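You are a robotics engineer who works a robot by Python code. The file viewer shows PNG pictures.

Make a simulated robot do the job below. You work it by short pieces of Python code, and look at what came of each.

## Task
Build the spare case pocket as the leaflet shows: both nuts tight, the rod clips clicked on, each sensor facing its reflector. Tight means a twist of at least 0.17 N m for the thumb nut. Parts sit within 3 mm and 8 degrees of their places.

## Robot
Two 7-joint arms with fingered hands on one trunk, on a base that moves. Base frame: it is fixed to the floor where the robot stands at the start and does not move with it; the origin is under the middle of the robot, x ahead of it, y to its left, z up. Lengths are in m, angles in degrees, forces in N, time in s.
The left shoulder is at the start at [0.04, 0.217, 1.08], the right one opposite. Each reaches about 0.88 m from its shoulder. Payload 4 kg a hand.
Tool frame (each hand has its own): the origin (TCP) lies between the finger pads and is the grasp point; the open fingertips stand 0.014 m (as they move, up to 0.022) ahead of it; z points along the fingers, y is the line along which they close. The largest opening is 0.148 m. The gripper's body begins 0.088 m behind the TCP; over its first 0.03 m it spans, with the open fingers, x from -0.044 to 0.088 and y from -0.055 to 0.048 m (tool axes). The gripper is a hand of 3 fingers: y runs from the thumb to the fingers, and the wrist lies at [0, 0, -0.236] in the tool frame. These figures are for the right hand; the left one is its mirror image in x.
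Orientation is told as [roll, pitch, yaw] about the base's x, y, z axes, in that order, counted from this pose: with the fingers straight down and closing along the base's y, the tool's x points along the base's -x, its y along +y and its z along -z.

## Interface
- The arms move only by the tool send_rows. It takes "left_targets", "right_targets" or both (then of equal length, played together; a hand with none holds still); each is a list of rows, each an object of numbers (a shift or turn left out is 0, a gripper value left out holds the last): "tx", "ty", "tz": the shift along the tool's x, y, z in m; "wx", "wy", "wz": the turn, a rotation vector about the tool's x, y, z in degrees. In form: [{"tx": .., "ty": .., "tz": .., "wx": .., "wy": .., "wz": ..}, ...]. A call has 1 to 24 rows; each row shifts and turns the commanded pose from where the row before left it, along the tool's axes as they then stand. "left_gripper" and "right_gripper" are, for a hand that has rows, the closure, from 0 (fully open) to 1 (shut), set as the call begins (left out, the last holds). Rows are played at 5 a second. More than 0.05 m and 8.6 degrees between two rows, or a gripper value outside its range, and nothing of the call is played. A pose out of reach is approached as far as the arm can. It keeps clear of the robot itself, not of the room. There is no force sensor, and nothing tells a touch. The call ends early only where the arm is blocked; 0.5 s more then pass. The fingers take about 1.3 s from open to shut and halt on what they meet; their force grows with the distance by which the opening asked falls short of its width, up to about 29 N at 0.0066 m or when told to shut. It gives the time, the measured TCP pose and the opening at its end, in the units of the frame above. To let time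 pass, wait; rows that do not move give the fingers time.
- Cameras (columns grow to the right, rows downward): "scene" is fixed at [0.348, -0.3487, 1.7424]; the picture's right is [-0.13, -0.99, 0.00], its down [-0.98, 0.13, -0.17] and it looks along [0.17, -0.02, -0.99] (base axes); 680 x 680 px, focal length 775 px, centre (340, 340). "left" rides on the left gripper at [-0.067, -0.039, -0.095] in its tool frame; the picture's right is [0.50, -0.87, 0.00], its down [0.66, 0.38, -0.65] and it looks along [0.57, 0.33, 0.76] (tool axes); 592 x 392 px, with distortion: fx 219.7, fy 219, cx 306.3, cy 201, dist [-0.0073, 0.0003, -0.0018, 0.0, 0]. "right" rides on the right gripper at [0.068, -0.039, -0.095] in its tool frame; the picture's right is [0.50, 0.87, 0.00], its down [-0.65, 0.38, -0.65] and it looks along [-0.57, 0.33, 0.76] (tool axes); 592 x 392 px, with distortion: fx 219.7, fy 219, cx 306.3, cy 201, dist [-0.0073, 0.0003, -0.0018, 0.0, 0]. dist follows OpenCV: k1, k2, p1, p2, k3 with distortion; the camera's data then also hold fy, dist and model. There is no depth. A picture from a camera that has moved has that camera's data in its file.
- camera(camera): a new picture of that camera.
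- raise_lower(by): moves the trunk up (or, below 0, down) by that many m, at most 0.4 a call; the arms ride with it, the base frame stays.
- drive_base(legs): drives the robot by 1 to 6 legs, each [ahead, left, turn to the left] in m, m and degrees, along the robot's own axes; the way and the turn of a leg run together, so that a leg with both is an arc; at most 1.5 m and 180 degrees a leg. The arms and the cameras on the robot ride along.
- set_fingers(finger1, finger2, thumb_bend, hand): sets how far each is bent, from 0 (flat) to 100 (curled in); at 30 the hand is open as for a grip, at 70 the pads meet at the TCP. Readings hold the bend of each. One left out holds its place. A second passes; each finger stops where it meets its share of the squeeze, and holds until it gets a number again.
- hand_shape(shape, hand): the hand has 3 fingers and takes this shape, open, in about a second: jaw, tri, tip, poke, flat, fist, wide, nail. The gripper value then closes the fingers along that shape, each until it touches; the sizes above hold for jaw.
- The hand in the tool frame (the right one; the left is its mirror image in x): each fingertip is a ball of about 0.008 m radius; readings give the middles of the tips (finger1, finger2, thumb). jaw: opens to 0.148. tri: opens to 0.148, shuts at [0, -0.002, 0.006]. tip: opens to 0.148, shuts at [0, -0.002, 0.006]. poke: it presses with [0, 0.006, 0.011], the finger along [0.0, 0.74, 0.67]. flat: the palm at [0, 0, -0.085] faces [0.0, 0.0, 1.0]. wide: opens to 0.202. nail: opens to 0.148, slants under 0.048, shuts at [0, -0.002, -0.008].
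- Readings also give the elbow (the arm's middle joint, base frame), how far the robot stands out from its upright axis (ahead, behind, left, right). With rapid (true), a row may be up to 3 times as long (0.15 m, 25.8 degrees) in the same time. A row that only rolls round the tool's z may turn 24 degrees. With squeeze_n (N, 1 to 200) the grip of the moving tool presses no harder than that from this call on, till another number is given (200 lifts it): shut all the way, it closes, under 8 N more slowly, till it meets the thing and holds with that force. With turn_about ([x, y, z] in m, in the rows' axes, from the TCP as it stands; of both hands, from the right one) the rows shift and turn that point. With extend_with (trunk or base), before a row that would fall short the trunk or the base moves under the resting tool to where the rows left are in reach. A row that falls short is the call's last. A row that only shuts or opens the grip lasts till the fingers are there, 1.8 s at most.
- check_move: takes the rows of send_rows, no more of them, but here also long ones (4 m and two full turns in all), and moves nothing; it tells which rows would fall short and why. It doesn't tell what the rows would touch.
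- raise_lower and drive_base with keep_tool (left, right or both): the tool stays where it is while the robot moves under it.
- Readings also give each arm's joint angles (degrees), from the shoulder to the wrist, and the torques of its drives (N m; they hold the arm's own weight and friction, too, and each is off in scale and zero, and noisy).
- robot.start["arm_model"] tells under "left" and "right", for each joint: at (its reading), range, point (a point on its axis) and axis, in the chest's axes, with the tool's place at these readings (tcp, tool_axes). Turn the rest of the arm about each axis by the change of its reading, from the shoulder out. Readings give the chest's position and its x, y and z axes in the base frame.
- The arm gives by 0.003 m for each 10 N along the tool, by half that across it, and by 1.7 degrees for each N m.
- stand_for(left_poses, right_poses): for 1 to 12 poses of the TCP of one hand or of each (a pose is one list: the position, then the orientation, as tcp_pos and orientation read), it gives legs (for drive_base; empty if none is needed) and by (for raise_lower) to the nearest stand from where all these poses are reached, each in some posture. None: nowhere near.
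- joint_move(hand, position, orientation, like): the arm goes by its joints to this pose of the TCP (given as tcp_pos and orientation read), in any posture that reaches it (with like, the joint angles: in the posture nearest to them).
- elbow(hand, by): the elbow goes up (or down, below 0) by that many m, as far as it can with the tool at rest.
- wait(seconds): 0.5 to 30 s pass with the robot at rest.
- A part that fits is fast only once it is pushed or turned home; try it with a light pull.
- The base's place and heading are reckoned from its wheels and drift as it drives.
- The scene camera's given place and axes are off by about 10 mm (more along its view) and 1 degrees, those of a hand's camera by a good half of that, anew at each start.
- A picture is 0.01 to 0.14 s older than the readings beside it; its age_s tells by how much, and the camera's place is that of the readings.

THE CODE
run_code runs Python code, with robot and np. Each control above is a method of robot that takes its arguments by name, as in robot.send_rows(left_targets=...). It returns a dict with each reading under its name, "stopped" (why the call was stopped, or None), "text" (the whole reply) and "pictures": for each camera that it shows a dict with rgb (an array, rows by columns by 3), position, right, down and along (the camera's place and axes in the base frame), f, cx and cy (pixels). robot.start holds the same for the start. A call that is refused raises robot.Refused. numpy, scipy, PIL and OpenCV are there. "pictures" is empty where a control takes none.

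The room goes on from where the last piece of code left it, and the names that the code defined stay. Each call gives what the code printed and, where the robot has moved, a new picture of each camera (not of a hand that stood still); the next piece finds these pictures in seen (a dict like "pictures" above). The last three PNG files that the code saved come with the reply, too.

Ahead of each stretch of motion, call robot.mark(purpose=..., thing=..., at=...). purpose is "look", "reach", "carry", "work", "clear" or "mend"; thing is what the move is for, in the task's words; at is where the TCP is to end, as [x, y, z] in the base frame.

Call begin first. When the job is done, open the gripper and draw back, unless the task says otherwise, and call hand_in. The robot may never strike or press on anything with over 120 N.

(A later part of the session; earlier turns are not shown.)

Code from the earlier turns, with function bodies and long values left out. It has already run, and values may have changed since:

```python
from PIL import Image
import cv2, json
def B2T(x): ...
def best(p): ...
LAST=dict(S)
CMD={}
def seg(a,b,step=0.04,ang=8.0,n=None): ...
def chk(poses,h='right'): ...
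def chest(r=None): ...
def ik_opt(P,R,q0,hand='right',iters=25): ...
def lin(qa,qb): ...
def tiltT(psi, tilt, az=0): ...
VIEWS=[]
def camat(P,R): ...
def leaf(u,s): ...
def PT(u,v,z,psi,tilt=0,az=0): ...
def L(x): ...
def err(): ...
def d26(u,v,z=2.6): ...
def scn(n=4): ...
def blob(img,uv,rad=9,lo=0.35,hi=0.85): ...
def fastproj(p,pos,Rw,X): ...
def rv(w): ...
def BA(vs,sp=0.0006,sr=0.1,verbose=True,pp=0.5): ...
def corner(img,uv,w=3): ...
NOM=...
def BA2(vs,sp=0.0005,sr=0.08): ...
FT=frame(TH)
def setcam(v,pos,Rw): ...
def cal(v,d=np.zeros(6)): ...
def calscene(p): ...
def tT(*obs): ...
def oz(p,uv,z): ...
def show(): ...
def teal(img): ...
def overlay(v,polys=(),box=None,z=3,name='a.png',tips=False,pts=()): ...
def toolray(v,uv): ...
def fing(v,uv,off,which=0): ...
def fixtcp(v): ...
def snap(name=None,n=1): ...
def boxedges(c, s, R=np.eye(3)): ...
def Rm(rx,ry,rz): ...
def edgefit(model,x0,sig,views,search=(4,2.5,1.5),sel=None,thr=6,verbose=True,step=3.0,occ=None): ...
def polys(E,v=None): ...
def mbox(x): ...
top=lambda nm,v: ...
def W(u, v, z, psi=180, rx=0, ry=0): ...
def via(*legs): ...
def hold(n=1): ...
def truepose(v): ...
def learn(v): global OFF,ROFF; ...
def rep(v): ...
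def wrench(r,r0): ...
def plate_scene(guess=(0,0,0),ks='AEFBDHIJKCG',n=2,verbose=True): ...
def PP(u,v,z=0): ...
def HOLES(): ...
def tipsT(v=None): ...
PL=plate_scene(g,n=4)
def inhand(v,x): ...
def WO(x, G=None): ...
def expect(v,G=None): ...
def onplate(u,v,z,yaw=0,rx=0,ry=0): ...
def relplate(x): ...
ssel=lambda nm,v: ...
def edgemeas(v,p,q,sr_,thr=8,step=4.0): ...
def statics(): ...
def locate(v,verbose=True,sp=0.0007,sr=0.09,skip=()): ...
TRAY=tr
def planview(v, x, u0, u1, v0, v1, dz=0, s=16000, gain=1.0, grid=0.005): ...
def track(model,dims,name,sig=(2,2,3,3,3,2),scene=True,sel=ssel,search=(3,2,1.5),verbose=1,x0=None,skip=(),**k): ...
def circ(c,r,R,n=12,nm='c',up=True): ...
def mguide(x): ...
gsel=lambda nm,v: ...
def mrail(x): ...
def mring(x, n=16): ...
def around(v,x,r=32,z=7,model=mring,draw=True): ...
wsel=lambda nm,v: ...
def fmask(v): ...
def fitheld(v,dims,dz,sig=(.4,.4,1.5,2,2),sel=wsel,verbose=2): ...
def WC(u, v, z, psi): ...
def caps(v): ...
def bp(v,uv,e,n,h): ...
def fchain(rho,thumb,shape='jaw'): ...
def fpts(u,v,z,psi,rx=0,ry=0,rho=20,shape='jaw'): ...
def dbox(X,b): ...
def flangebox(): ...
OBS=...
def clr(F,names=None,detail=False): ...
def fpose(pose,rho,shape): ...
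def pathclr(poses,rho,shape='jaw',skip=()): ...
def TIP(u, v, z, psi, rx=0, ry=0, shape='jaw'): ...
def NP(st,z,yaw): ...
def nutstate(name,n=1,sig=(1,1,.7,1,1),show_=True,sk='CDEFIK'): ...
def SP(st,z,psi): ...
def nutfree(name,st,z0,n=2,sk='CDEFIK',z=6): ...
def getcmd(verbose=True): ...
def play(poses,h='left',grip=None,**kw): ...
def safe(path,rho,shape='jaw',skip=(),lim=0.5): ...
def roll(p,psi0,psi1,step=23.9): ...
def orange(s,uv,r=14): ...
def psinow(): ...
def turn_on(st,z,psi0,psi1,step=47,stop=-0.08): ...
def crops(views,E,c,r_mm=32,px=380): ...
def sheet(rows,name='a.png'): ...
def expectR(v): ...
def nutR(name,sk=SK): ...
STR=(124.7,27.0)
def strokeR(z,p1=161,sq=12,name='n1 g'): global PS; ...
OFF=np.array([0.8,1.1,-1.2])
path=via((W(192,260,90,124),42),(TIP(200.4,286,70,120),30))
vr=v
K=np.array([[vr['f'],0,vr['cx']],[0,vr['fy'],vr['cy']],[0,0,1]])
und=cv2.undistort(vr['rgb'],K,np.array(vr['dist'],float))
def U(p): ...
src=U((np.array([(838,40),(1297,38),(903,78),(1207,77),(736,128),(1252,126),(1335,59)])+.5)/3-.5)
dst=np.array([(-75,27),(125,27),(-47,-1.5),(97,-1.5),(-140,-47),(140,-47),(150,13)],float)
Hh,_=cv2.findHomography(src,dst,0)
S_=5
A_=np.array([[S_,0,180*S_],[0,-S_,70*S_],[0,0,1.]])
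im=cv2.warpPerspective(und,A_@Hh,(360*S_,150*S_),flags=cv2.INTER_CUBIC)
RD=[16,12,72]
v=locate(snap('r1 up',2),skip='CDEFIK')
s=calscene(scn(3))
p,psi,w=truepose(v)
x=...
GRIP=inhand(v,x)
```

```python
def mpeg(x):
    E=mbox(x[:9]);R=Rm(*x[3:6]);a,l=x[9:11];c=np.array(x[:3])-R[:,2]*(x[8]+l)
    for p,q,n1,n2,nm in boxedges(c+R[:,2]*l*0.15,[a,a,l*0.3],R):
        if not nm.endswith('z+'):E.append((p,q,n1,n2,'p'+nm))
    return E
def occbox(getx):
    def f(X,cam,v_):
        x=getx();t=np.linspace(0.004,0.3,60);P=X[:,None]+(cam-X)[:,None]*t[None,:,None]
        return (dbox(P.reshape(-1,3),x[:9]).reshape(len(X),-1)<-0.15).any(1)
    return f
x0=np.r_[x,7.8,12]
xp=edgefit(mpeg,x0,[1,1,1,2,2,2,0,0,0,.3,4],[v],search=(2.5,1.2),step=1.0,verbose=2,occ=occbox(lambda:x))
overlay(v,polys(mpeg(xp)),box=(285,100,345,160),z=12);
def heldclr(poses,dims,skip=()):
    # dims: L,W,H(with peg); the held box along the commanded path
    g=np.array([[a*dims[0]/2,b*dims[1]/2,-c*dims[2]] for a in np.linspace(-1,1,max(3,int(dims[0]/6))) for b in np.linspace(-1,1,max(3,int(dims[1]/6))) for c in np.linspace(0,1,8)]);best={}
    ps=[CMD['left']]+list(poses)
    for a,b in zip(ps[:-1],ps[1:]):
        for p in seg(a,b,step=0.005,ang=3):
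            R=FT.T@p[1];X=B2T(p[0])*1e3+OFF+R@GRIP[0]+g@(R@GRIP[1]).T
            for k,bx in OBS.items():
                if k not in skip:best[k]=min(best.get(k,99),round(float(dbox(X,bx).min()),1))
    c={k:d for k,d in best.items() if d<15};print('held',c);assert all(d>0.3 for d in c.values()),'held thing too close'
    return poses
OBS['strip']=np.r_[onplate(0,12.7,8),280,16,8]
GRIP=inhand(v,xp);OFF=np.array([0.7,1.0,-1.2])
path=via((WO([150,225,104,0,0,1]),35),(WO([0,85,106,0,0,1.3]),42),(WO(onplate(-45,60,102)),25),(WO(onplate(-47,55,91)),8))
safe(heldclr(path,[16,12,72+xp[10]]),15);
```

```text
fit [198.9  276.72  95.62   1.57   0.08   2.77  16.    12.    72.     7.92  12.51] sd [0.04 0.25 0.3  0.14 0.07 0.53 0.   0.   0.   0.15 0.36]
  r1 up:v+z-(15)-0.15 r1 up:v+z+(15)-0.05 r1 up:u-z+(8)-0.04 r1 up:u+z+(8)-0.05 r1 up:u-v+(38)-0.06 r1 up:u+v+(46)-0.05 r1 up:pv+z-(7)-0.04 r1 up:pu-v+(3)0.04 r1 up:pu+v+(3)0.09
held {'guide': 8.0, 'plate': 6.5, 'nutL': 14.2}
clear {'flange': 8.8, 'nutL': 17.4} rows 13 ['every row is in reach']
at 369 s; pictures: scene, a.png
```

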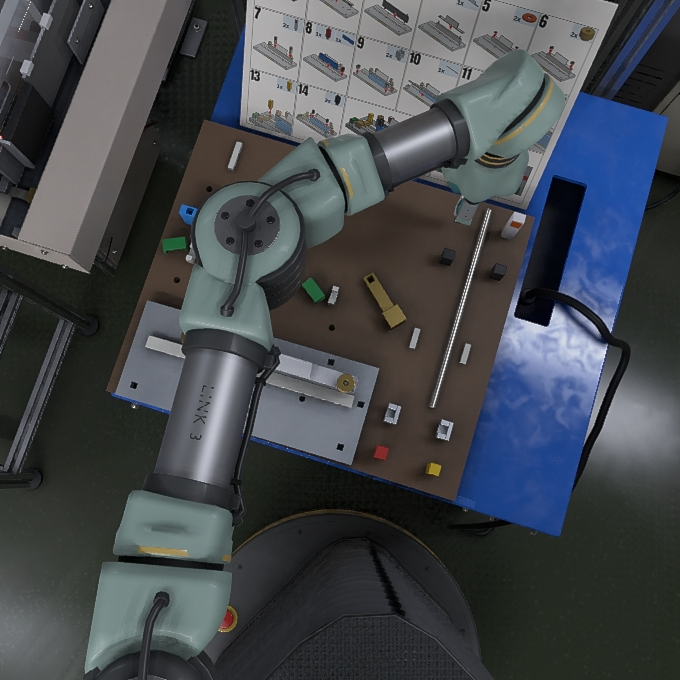

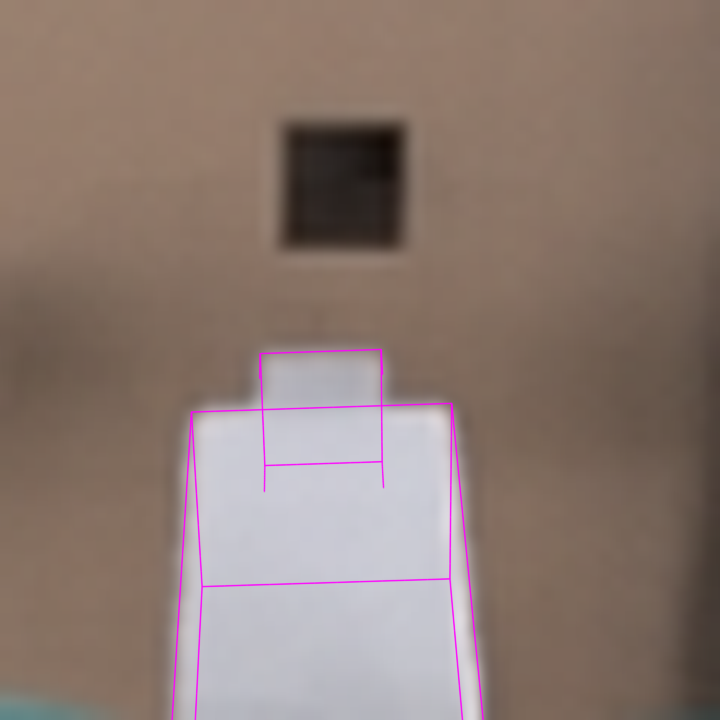

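```python
play(path);show()
RD=[16,12,72,8,12.2]
def postfit(name,dims,sk,sig=(1,1,1,1.5,1.5,1.5),hole=None,box=(265,90,365,230),z=7,peg=True,n=2,hz=0,hs=9):
    v=locate(snap(name,n),skip=sk);rep(v);xe=np.r_[expect(v),dims];print('expect',relplate(xe))
    model=mpeg if peg else (lambda x:mbox(x[:9]))
    x=edgefit(model,xe,list(sig)+[0]*len(dims),[v],search=(2.5,1.2),step=1.2,verbose=0,occ=occbox(lambda:xe))
    R=Rm(*x[3:6]);tip=x[:3]-R[:,2]*(x[8]+(x[10] if len(x)>10 else 0));print('top   ',relplate(x),'tip',relplate(np.r_[tip,0,0,0])[:3],'tq',LAST['left_joint torques'])
    ex=[]
    if hole is not None:ex=[[PP(hole[0]+a*hs/2,hole[1]+b*hs/2,hz) for a,b in((-1,-1),(1,-1),(1,1),(-1,1),(-1,-1))]]
    overlay(v,polys(model(x))+ex,box=box,z=z);return v,x
print(NOM)
v,x=postfit('r1 over',RD,'CDEFGIK',hole=NOM['G'])
```

```text
shape jaw w 0.0137 bend [67.0, 67.0, 66.0] tips [[-12.0, 7.8, 4.4], [11.9, 6.3, 5.9], [0.3, -13.8, 5.1]]
{'A': (-110, 13), 'B': (110, 13), 'C': (-65, 27.5), 'D': (115, 27.5), 'E': (-25, -1.5), 'F': (75, -1.5), 'G': (-47, 55), 'H': (97, 55), 'I': (150, 13), 'J': (-140, -47), 'K': (140, -47)}
r1 over {'H': 0.03, 't3': 0.13, 't4': 0.37} R(13)-0.02 B(79)0.01 L(15)0.03 d [ 0.98 -0.16 -0.82] sd [0.19 0.14 0.1 ]
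true [-48.37  41.25  89.3 ] psi 118.49 tilt [-1.78  0.01] true-cmd [-0.13  1.29 -0.55] [-0.21  0.08 -0.32]
expect [-47.84  55.32  91.67  -0.21   0.09  -0.32]
top    [-47.92  54.99  91.37   0.1    0.11  -0.51] tip [-48.07  55.14   7.17] tq [6.66, 7.25, 2.21, 1.46, 0.22, -0.23, 0.17]
at 372 s; pictures: scene, left, a.png
```

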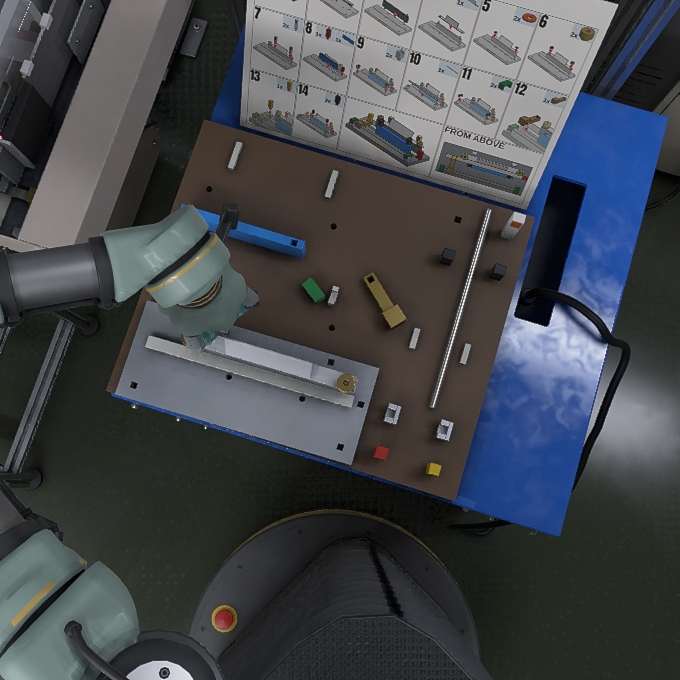

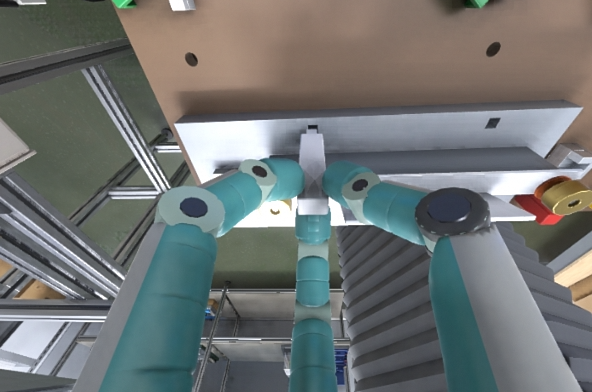

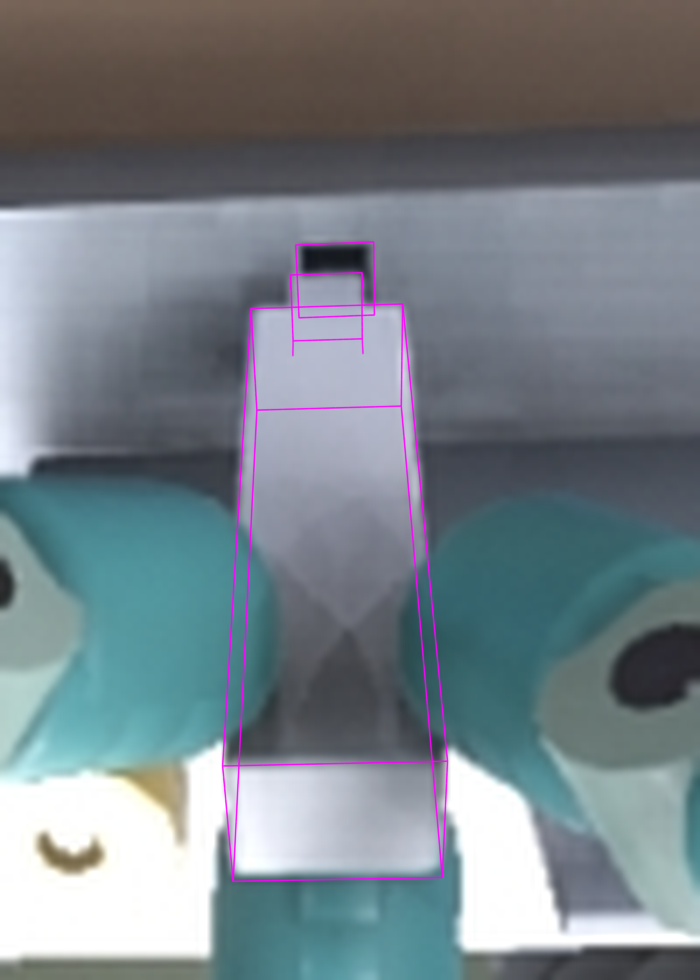

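```python
learn(v);GRIP=inhand(v,x)
play(via((WO(onplate(-47,55,85.7)),3)))
v,x=postfit('r1 near',RD,'CDEFGIK',hole=NOM['G'],box=(290,110,335,160),z=16,hs=8.6)
```

```text
r1 near {'H': 0.04, 't3': 0.2, 't4': 0.32} R(14)0.00 B(80)-0.00 L(15)0.01 d [ 0.75 -0.35  0.7 ] sd [0.18 0.13 0.09]
true [-47.11  42.33  83.05] psi 119.01 tilt [-1.94  0.07] true-cmd [ 0.24  2.35 -1.12] [-0.27  0.26 -0.3 ]
expect [-46.59  56.05  85.13  -0.06   0.18   0.02]
top    [-46.66  56.16  85.19  -0.43   0.07   0.37] tip [-46.76  55.52   0.99] tq [6.63, 5.47, 1.53, 1.37, 0.35, -0.24, 0.12]
at 373 s; pictures: scene, left, a.png
```

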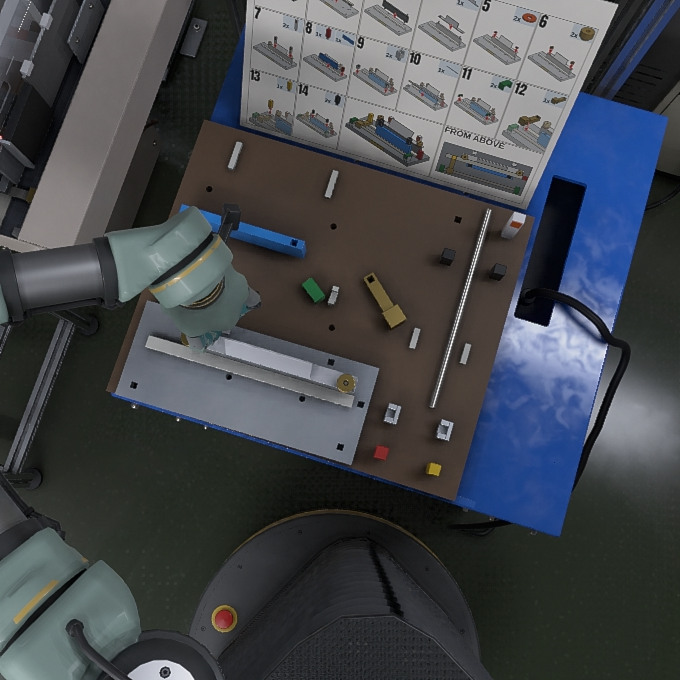

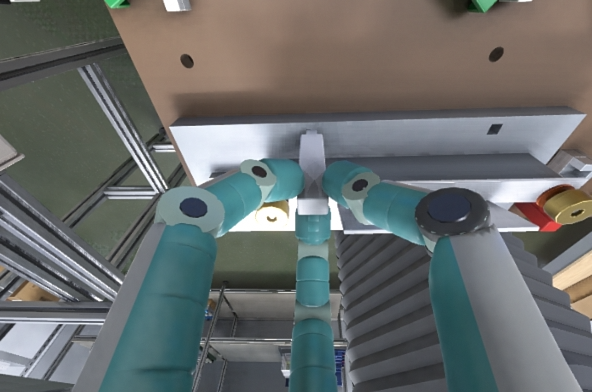

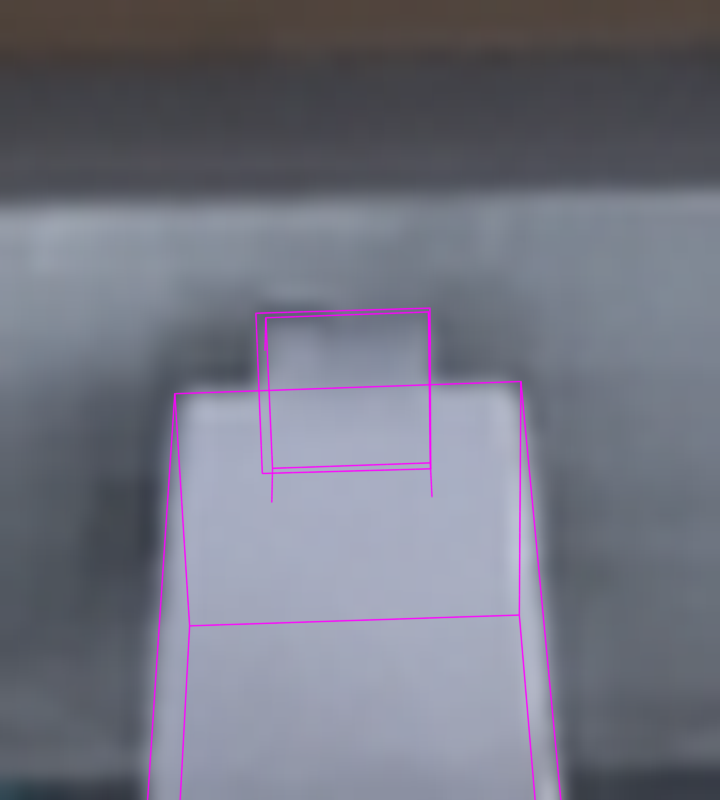

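```python
def shifted(d,base=None):
    b=base or CMD['left'];return (b[0]+FT@np.array(d,float)/1e3,b[1])
T0=LAST['left_joint torques']
play(via((shifted([-0.2,-0.6,-0.6]),2),(shifted([-0.2,-0.6,-4.5]),2)))
v,x=postfit('r1 in',RD[:3],'CDEFGIK',peg=False);print(wrench(LAST,T0)[0])
if x[2]<82:
    play(safe(via((shifted([0,-0.3,71.0-x[2]]),2.5)),15))
    v,x=postfit('r1 home',RD[:3],'CDEFGIK',peg=False);print(wrench(LAST,T0)[0])
```

```text
r1 in {'H': 0.07, 't3': 0.21, 't4': 0.2} R(11)-0.02 B(79)0.12 L(13)0.00 d [ 0.42 -0.01 -0.37] sd [0.18 0.13 0.09]
true [-46.75  41.02  78.56] psi 119.02 tilt [-1.92  0.02] true-cmd [ 0.8   1.64 -1.11] [-0.25  0.21 -0.29]
expect [-46.27  54.73  80.64  -0.04   0.13   0.02]
top    [-46.33  54.98  81.01  -0.38   0.25   0.08] tip [-46.64  54.5    9.01] tq [6.74, 5.6, 1.0, 0.92, 0.09, -0.18, 0.22]
[-0.8  0.7 -1.3]
clear {'flange': 8.6, 'dark': 14.1, 'guide': 8.1, 'nutL': 8.7} rows 5 ['every row is in reach']
r1 home {'H': 0.07, 't3': 0.11, 't4': 0.4} R(8)0.08 B(77)0.12 L(11)0.02 d [ 0.56 -0.74  0.45] sd [0.17 0.12 0.08]
true [-46.7   40.8   69.61] psi 118.96 tilt [-1.85  0.03] true-cmd [ 0.85  1.72 -0.06] [-0.18  0.22 -0.35]
expect [-46.23  54.51  71.68   0.03   0.13  -0.04]
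top    [-46.3   54.59  72.03  -0.24   0.25   0.32] tip [-46.61  54.29   0.04] tq [6.98, 6.12, 1.29, 1.44, 0.15, -0.31, 0.16]
[-0.9 -0.3  1.3]
at 376 s; pictures: scene, left, a.png
```

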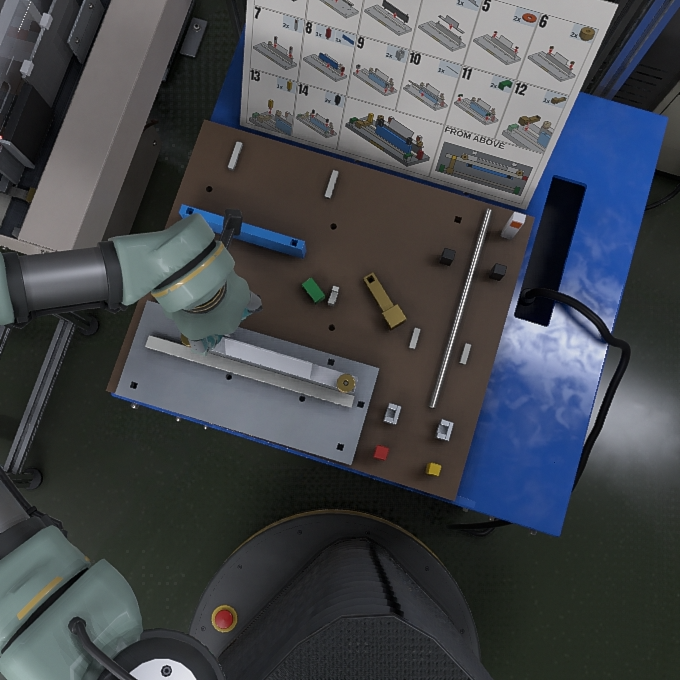

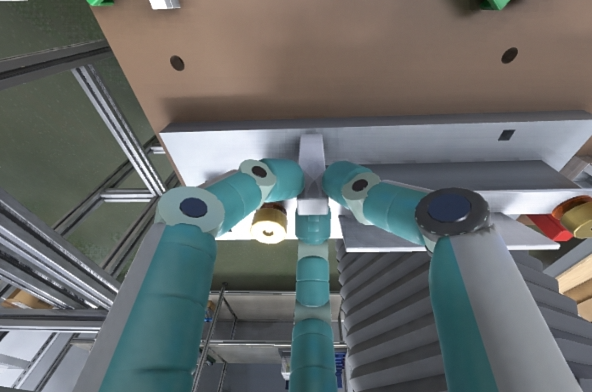

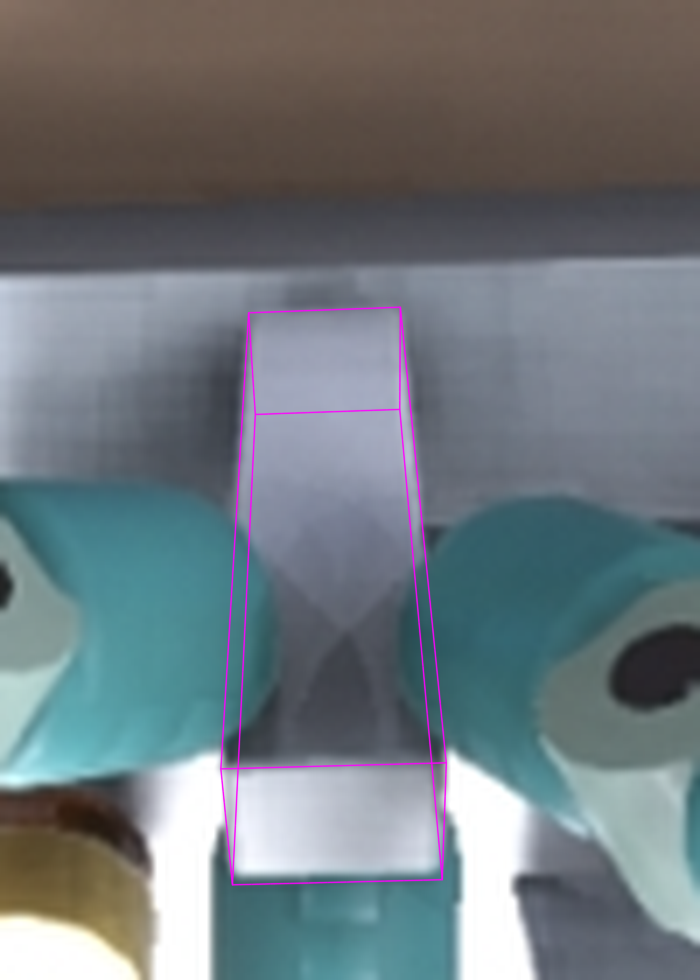

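```python
robot.mark(purpose="work",thing="reflector post",at=L(CMD['left'][0]))
home=CMD['left']
play(via((shifted([0,0,-3.5]),1.8)))
v,x=postfit('r1 press',RD[:3],'CDEFGIK',peg=False,n=1);print(wrench(LAST,T0)[0])
play(via((shifted([0,0,3.0],home),2.2)))
v,x=postfit('r1 pull',RD[:3],'CDEFGIK',peg=False,n=1,sig=(1,1,2,1.5,1.5,1.5));print(wrench(LAST,T0)[0]);show()
```

```text
r1 press {'H': 0.09, 't3': 0.13, 't4': 0.37} R(8)-0.00 B(76)0.12 L(12)0.01 d [ 0.59 -0.84  0.36] sd [0.17 0.12 0.08]
true [-46.99  40.67  68.9 ] psi 119.00 tilt [-1.77  0.04] true-cmd [0.56 1.58 2.73] [-0.1   0.23 -0.31]
expect [-46.52  54.38  70.96   0.12   0.14   0.01]
top    [-46.69  53.93  71.65   0.25   0.07  -0.76] tip [-46.78  54.25  -0.35] tq [5.14, 4.85, 0.67, 1.34, 0.16, -0.2, 0.09]
[ 0.1 -0.1 -4.6]
r1 pull {'H': 0.07, 't3': 0.11, 't4': 0.37} R(9)-0.01 B(77)0.11 L(12)0.01 d [-0.88  0.21 -0.24] sd [0.17 0.12 0.08]
true [-46.38  40.54  72.1 ] psi 119.01 tilt [-1.88  0.07] true-cmd [ 1.17  1.45 -0.56] [-0.21  0.27 -0.3 ]
expect [-45.91  54.24  74.18  -0.     0.18   0.01]
top    [-46.33  54.48  74.43  -0.18   0.18  -0.37] tip [-46.55  54.26   2.43] tq [7.33, 7.06, 1.94, 1.33, 0.33, -0.21, 0.16]
[-2.  -0.8  4.6]
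shape jaw w 0.0142 bend [67.0, 67.0, 66.0] tips [[-12.8, 7.4, 6.3], [12.0, 7.1, 5.9], [0.3, -13.8, 5.1]]
at 378 s; pictures: scene, a.png
```

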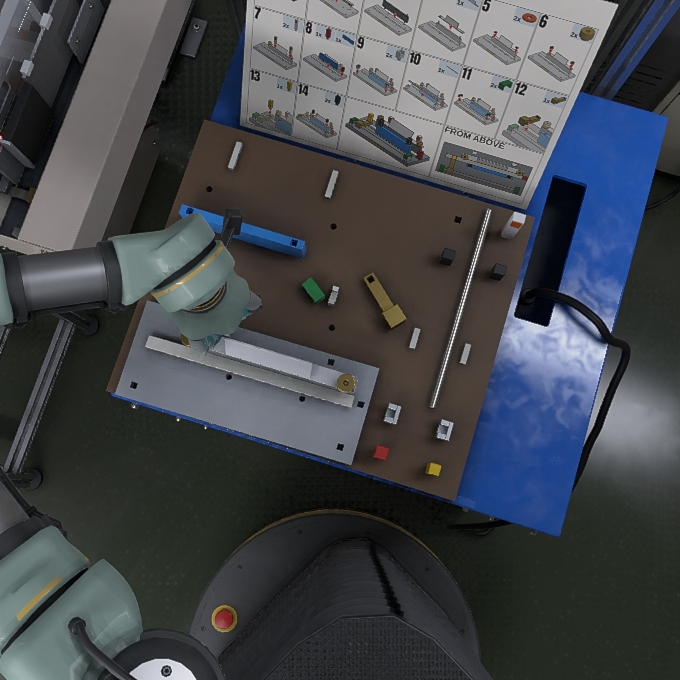

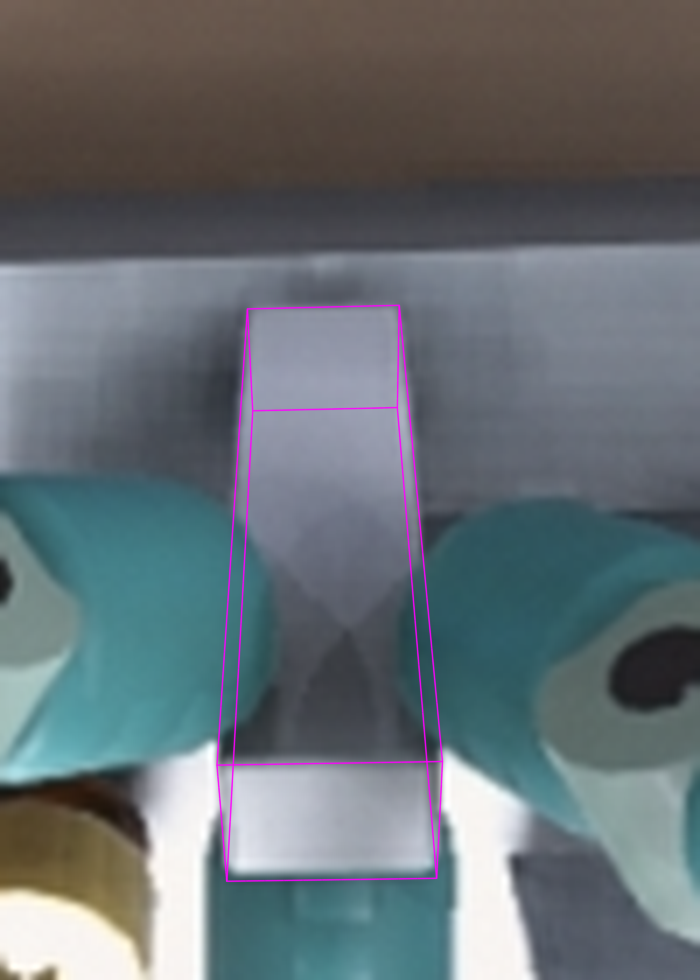

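```python
play(via((shifted([0,0,-0.7],home),2)))
robot.mark(purpose="clear",thing="reflector post",at=L(shifted([0,0,30],home)[0]))
play(hold(1),grip=0.80,squeeze_n=200);show()
OBS['rG']=np.r_[onplate(-47,55,72),16,12,72]
play(safe(via((shifted([0,0,18]),18),(shifted([8,14,34]),25)),23))
v=locate(snap('r1 left',2),skip='CDEFGIK');x=edgefit(mbox,OBS['rG'],[1,1,1,1,1,2,0,0,0],[v],search=(2.5,1.2),step=1.5);print(relplate(x))
robot.mark(purpose="reach",thing="reflector post",at=L(TIP(270.4,287,48,120)[0]))
OFF=np.array([2.0,0.3,-0.8]);ROFF=np.zeros(3)
path=via((W(60,130,106,120),45),(W(260,275,90,120.5),45),(TIP(270.4,286.8,68,120.5),22))
play(safe(path,23));show();print(LAST['left_joint angles'],LAST['left_elbow'])
TRAY['t5']=np.array([200.4,283.7,-17.6])
v=locate(snap('pre r2',2),skip='CDEFGIK');rep(v);vr2=v
x=edgefit(mbox,OBS['r2'],[1,1,1,0,0,2,.3,.3,0],[v],search=(3,2,1.2),step=1.5);xr2=x
overlay(v,polys(mbox(x)),box=(220,80,400,260),z=5,tips=True);
```

```text
shape jaw w 0.0283 bend [62.0, 62.0, 62.0] tips [[-19.0, 10.7, 6.0], [18.9, 10.6, 5.9], [-0.1, -23.1, 6.0]]
clear {'flange': 6.1, 'dark': 15.1, 'guide': 11.2, 'nutL': 8.6, 'rG': 6.3} rows 2 ['every row is in reach']
r1 left {'H': 0.01, 't3': 0.14, 't4': 0.31} R(10)-0.01 B(79)0.01 L(10)0.00 d [0.48 0.64 0.1 ] sd [0.21 0.17 0.1 ]
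fit [-47.36  37.23  72.4   -0.03  -0.05   1.49  16.    12.    72.  ] sd [0.14 0.48 0.65 0.19 0.15 1.07 0.   0.   0.  ]
[-46.5   54.66  72.4   -0.03  -0.05   0.18]
clear {'flange': 9.7, 'r2': 11.3, 'rG': 17.7} rows 11 ['every row is in reach']
shape jaw w 0.0278 bend [62.0, 62.0, 63.0] tips [[-19.0, 10.7, 6.0], [18.9, 10.6, 5.9], [-0.1, -23.1, 6.0]]
[78.6, 28.2, -83.9, 45.2, -128.3, 100.0, -45.9] [0.5111, -0.3676, 1.0876]
pre r2 {'t2': 0.3, 't4': 0.07, 't5': 0.12} R(30)0.01 B(36)-0.11 L(19)0.00 d [-0.21 -0.54  0.48] sd [0.22 0.27 0.38]
true [270.16 286.57  74.54] psi 120.37 tilt [-0.1  -0.12] true-cmd [1.76 0.07 0.14] [-0.1  -0.12 -0.13]
fit [270.09 284.17  54.85   0.     0.     1.27  15.85  11.41  72.  ] sd [0.04 0.32 0.49 0.   0.   0.49 0.09 0.16 0.  ]
at 384 s; pictures: scene, left, a.png
```

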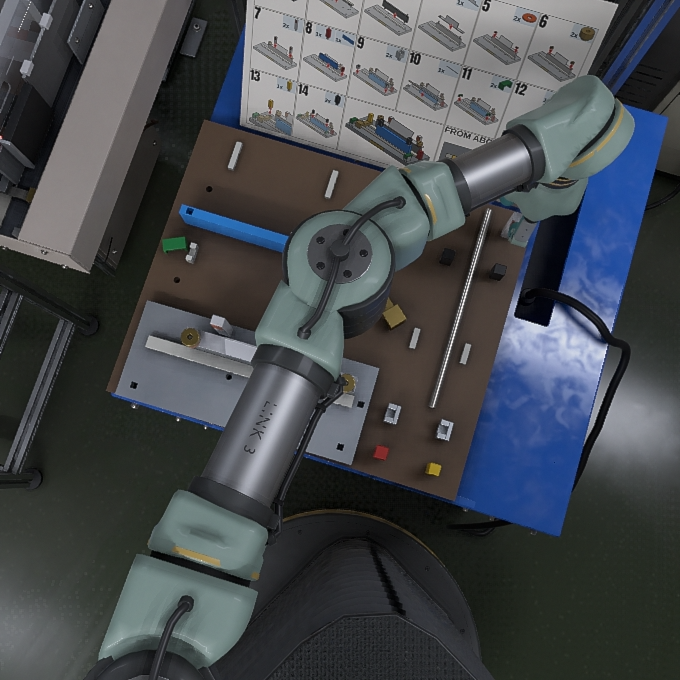

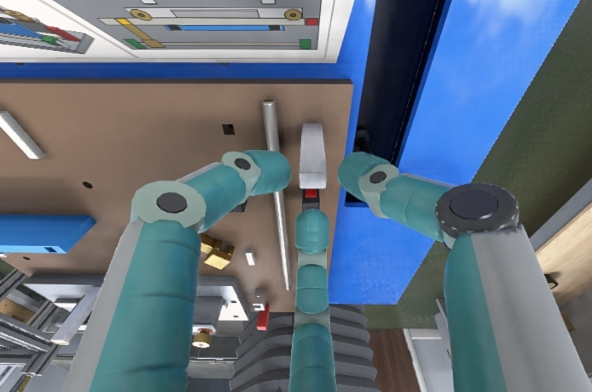

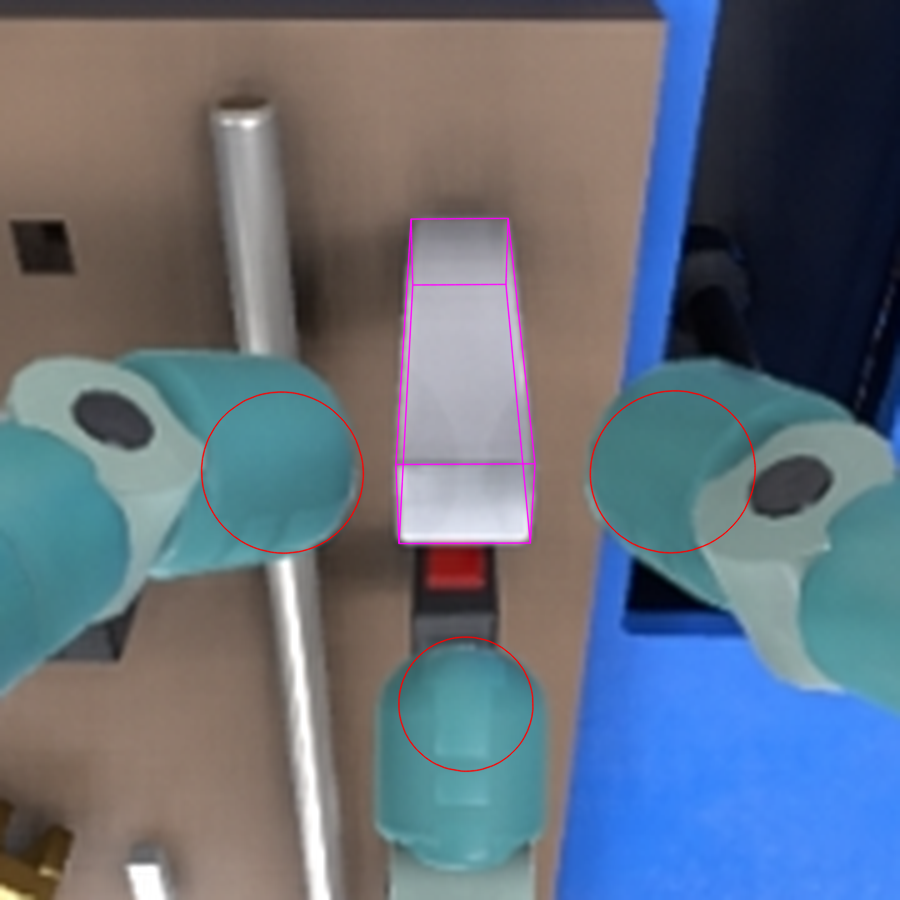

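```python
learn(vr2);ROFF=np.zeros(3);OFF[2]=-0.4
play(safe(via((TIP(270.2,287.0,47.5,120.5),8)),23))
play(hold(1),grip=1.0,squeeze_n=10);show()
robot.mark(purpose="carry",thing="reflector post",at=L(TIP(*PP(97,57.5,65),121.3)[0]))
del OBS['r2']
play(safe(via((TIP(270.2,287.0,63,120.5),5.2),(TIP(266,280,88,120.5),13)),15));show()
v=locate(snap('r2 up',2),skip='CDEFGIK');rep(v)
p,psi,w=truepose(v);xe=np.r_[p[0],p[1]-3,p[2]+2,0.7,0,1,RD]
x=edgefit(mpeg,xe,[1.5,1.5,1.5,3,3,3,0,0,0,0,0],[v],search=(4,2.5,1.2),step=1.2,verbose=2,occ=occbox(lambda:xe))
GRIP=inhand(v,x);print(GRIP[0]);overlay(v,polys(mpeg(x)),box=(250,80,380,230),z=6,name='b.png')
assert np.abs(x[3:5]).max()<5 and abs(x[5]-0.5)<6
TRAY['t6']=np.array([270.2,284.3,-17.6]);OFF=np.array([1.0,1.3,-0.8]);ROFF=np.array([-0.2,0.2,-0.3])
path=via((WO([225,235,106,0,0,1]),35),(WO([120,85,104,0,0,1.3]),42),(WO(onplate(98,58,99)),25),(WO(onplate(97,55,88)),8))
play(safe(heldclr(path,[16,12,84.2]),15))
v,x=postfit('r2 over',RD,'CDEFGHK',hole=NOM['H'],hs=8.6)
```

```text
clear {'r2': 6.1} rows 3 ['every row is in reach']
shape jaw w 0.0121 bend [67.0, 66.0, 67.0] tips [[-12.1, 6.6, 4.8], [13.2, 7.1, 6.2], [0.0, -13.0, 5.3]]
clear {} rows 6 ['every row is in reach']
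shape jaw w 0.0121 bend [67.0, 66.0, 67.0] tips [[-12.1, 6.6, 4.8], [13.2, 7.1, 6.2], [0.0, -13.0, 5.3]]
r2 up {'t2': 0.31, 't4': 0.07, 't5': 0.09} R(30)-0.01 B(40)0.02 L(19)-0.00 d [-0.03 -0.2  -0.02] sd [0.21 0.27 0.41]
true [266.85 279.94  94.92] psi 120.37 tilt [ 0.01 -0.18] true-cmd [2.61 0.01 0.92] [ 0.01 -0.18 -0.13]
fit [265.56 275.14  96.72   2.15  -0.68   0.64  16.    12.    72.     8.    12.2 ] sd [0.06 0.45 0.54 0.18 0.09 0.55 0.   0.   0.   0.   0.  ]
  r2 up:v+z-(12)-0.07 r2 up:v+z+(13)-0.05 r2 up:u-z+(8)-0.05 r2 up:u+z+(3)0.82 r2 up:u-v+(31)-0.05 r2 up:u+v+(15)0.09 r2 up:pv+z-(6)-0.08 r2 up:pu-v+(3)-0.16 r2 up:pu+v+(3)0.09
[ 3.4933  3.5384 -1.8125]
held {'flange': 14.6, 'guide': 8.8, 'plate': 3.7, 's1': 8.0, 'nutR': 14.0}
clear {'flange': 9.9, 'nutR': 15.0} rows 11 ['every row is in reach']
r2 over {'J': 0.06, 't3': 0.19} R(15)0.01 B(78)0.12 L(14)0.00 d [-0.57  1.29  0.4 ] sd [0.19 0.15 0.22]
true [97.36 44.7  86.37] psi 120.79 tilt [-2.1   0.28] true-cmd [ 1.04  0.41 -0.43] [-0.15  0.03 -0.51]
expect [96.99 54.12 88.37  0.04 -0.18 -0.21]
top    [96.7  53.51 87.78 -0.21 -0.4  -0.3 ] tip [97.29 53.2   3.58] tq [12.15, 2.79, 1.8, 1.15, 0.06, -0.11, 0.18]
at 391 s; pictures: scene, left, b.png, a.png
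```

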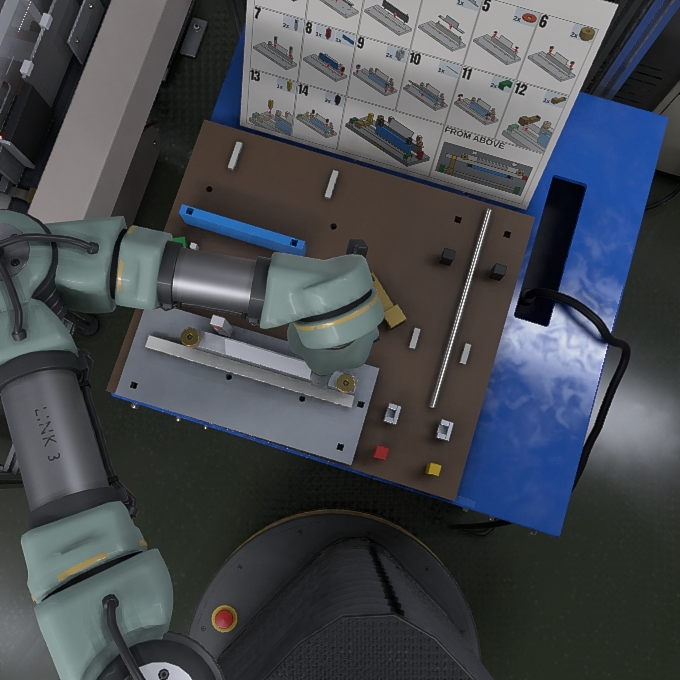

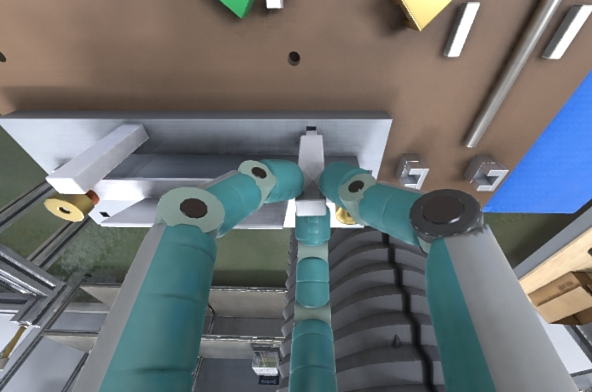

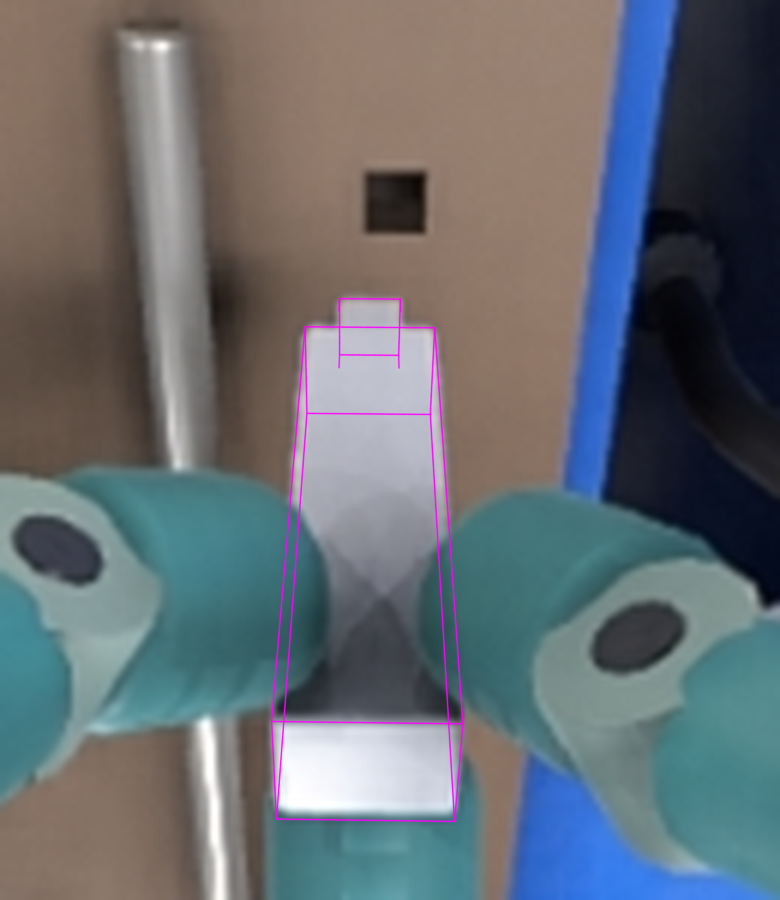

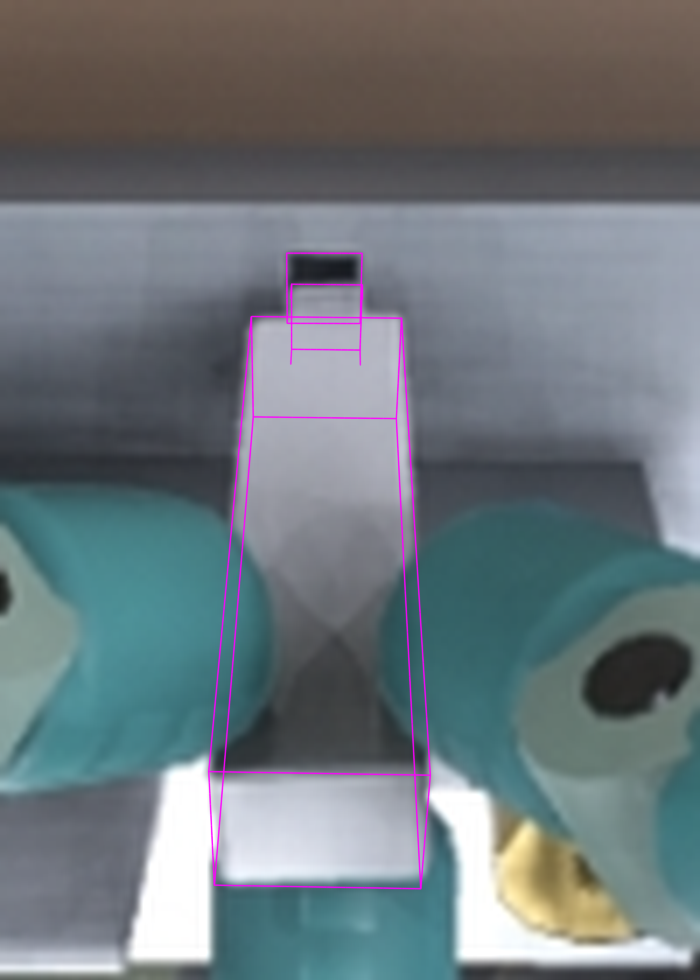

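```python
def tipof(x):
    R=Rm(*x[3:6]);return x[:3]-R[:,2]*(x[8]+(x[10] if len(x)>10 else 0))
def insert(name,dims,sk,hole,ztop,x,hz=0,hs=8.6,tol=0.55,aim=(0,0),press=1.2,rho=15,skip=(),**k):
    # from a measured pose x a few mm above the hole: trim, check, go in, check, go home
    tgt=PP(hole[0]+aim[0],hole[1]+aim[1],hz)
    for i in range(2):
        t=tipof(x);d=tgt-t
        if i and np.abs(d[:2]).max()<tol:break
        play(via((shifted([d[0],d[1],min(0,d[2]+1.1)]),3)))
        v,x=postfit(name+' near',dims,sk,hole=hole,hz=hz,hs=hs,**k)
    t=tipof(x);d=(tgt-t)*0.8;T0=LAST['left_joint torques'];z0=x[2]
    play(via((shifted([d[0],d[1],-0.6]),2),(shifted([d[0],d[1],-(t[2]-hz)-3.5]),2)))
    v,x=postfit(name+' in',dims[:3],sk,peg=False,**k);print(wrench(LAST,T0)[0])
    assert x[2]<z0-(t[2]-hz)-2.2,'did not enter'
    play(safe(via((shifted([0,0,ztop-press-x[2]]),2.6)),rho,skip=skip))
    v,x=postfit(name+' home',dims[:3],sk,peg=False,**k);print(wrench(LAST,T0)[0])
    return v,x
v,x=insert('r2',RD,'CDEFGHK',NOM['H'],72,x,aim=(0,-0.3))
```

```text
r2 near {'J': 0.19, 't3': 0.38} R(16)-0.03 B(77)0.13 L(15)-0.00 d [-0.13  0.96 -0.22] sd [0.2  0.15 0.23]
true [97.98 46.81 84.01] psi 120.85 tilt [-2.04  0.35] true-cmd [ 1.98  1.03 -0.31] [-0.09  0.1  -0.45]
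expect [97.67 56.21 86.    0.11 -0.11 -0.15]
top    [97.38 55.98 85.89 -0.56 -0.37 -0.36] tip [97.91 55.16  1.69] tq [11.83, 3.19, 1.27, 1.69, 0.2, -0.23, 0.17]
r2 near {'J': 0.08, 't3': 0.28} R(16)-0.01 B(77)0.00 L(15)0.00 d [-1.04 -0.08 -0.54] sd [0.18 0.14 0.21]
true [96.62 47.08 82.89] psi 120.85 tilt [-2.15  0.29] true-cmd [ 1.52  1.77 -0.83] [-0.2   0.03 -0.45]
expect [96.32 56.51 84.89 -0.01 -0.17 -0.15]
top    [96.34 56.53 84.48 -0.79 -0.36  0.37] tip [96.88 55.38  0.29] tq [12.28, 3.96, 1.69, 1.34, 0.24, -0.19, 0.15]
r2 in {'J': 0.09, 't3': 0.34} R(16)0.01 B(77)0.12 L(15)0.00 d [ 0.04  1.01 -0.14] sd [0.18 0.14 0.21]
true [96.19 45.75 81.69] psi 120.80 tilt [-2.02  0.26] true-cmd [0.99 0.98 1.75] [-0.07  0.01 -0.5 ]
expect [95.85 55.18 83.68  0.13 -0.2  -0.2 ]
top    [95.94 54.1  82.41  1.4  -0.39  0.71] tip [96.4  55.87 10.43] tq [10.08, 3.42, 1.61, 1.86, 0.16, -0.17, 0.17]
[ 0.9 -1.3 -3.5]
Traceback (most recent call last):
  File "code140", line 18, in <module>
    v,x=insert('r2',RD,'CDEFGHK',NOM['H'],72,x,aim=(0,-0.3))
        ~~~~~~^^^^^^^^^^^^^^^^^^^^^^^^^^^^^^^^^^^^^^^^^^^^^^
  File "code140", line 14, in insert
    assert x[2]<z0-(t[2]-hz)-2.2,'did not enter'
           ^^^^^^^^^^^^^^^^^^^^^
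AssertionError: did not enter
at 393 s; pictures: scene, left, a.png
```

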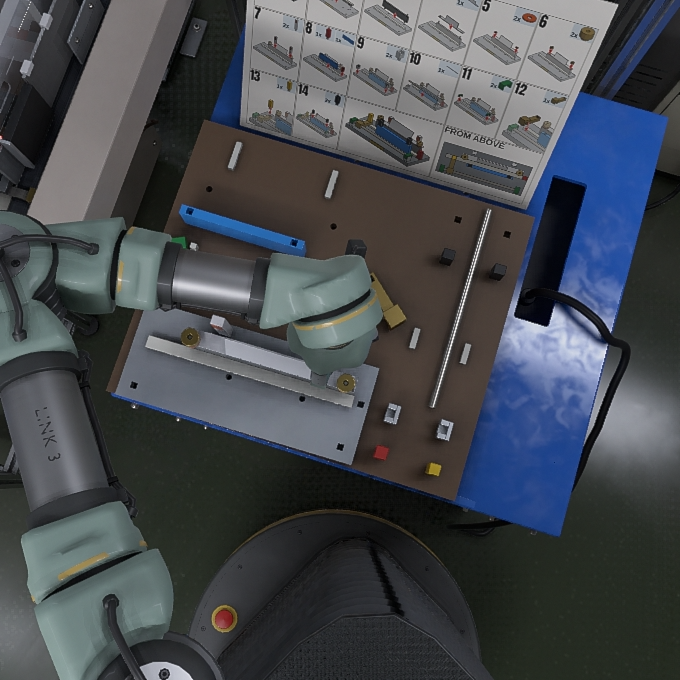

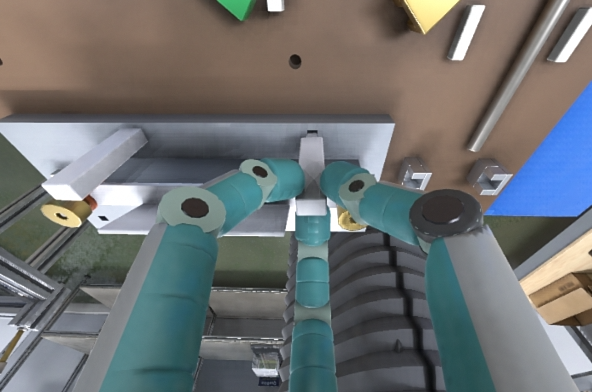

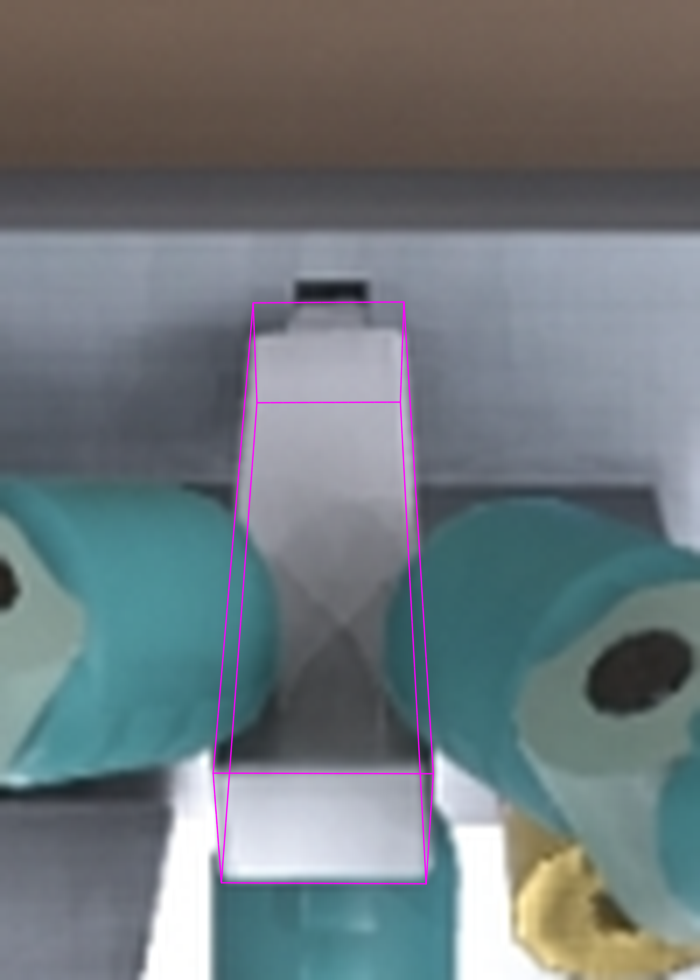

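```python
hp=lambda h,hz=0,hs=8.6:[[PP(h[0]+a*hs/2,h[1]+b*hs/2,hz) for a,b in((-1,-1),(1,-1),(1,1),(-1,1),(-1,-1))]]
vs=VIEWS[-4:];print([v_['name'] for v_ in vs])
r1=[overlay(v_,box=(296,118,328,150),z=14,name=None) for v_ in vs]
VN={v_['name']:v_ for v_ in VIEWS}
r2=[overlay(VN[n],box=(296,118,328,150),z=14,name=None) for n in('r1 over','r1 near','r1 in','r1 home')]
sheet([r1,r2]);show()
```

```text
['r2 over', 'r2 near', 'r2 near', 'r2 in']
shape jaw w 0.0118 bend [67.0, 67.0, 67.0] tips [[-11.2, 7.6, 5.9], [13.2, 7.1, 6.2], [0.5, -13.5, 6.1]]
at 393 s; pictures: a.png
```

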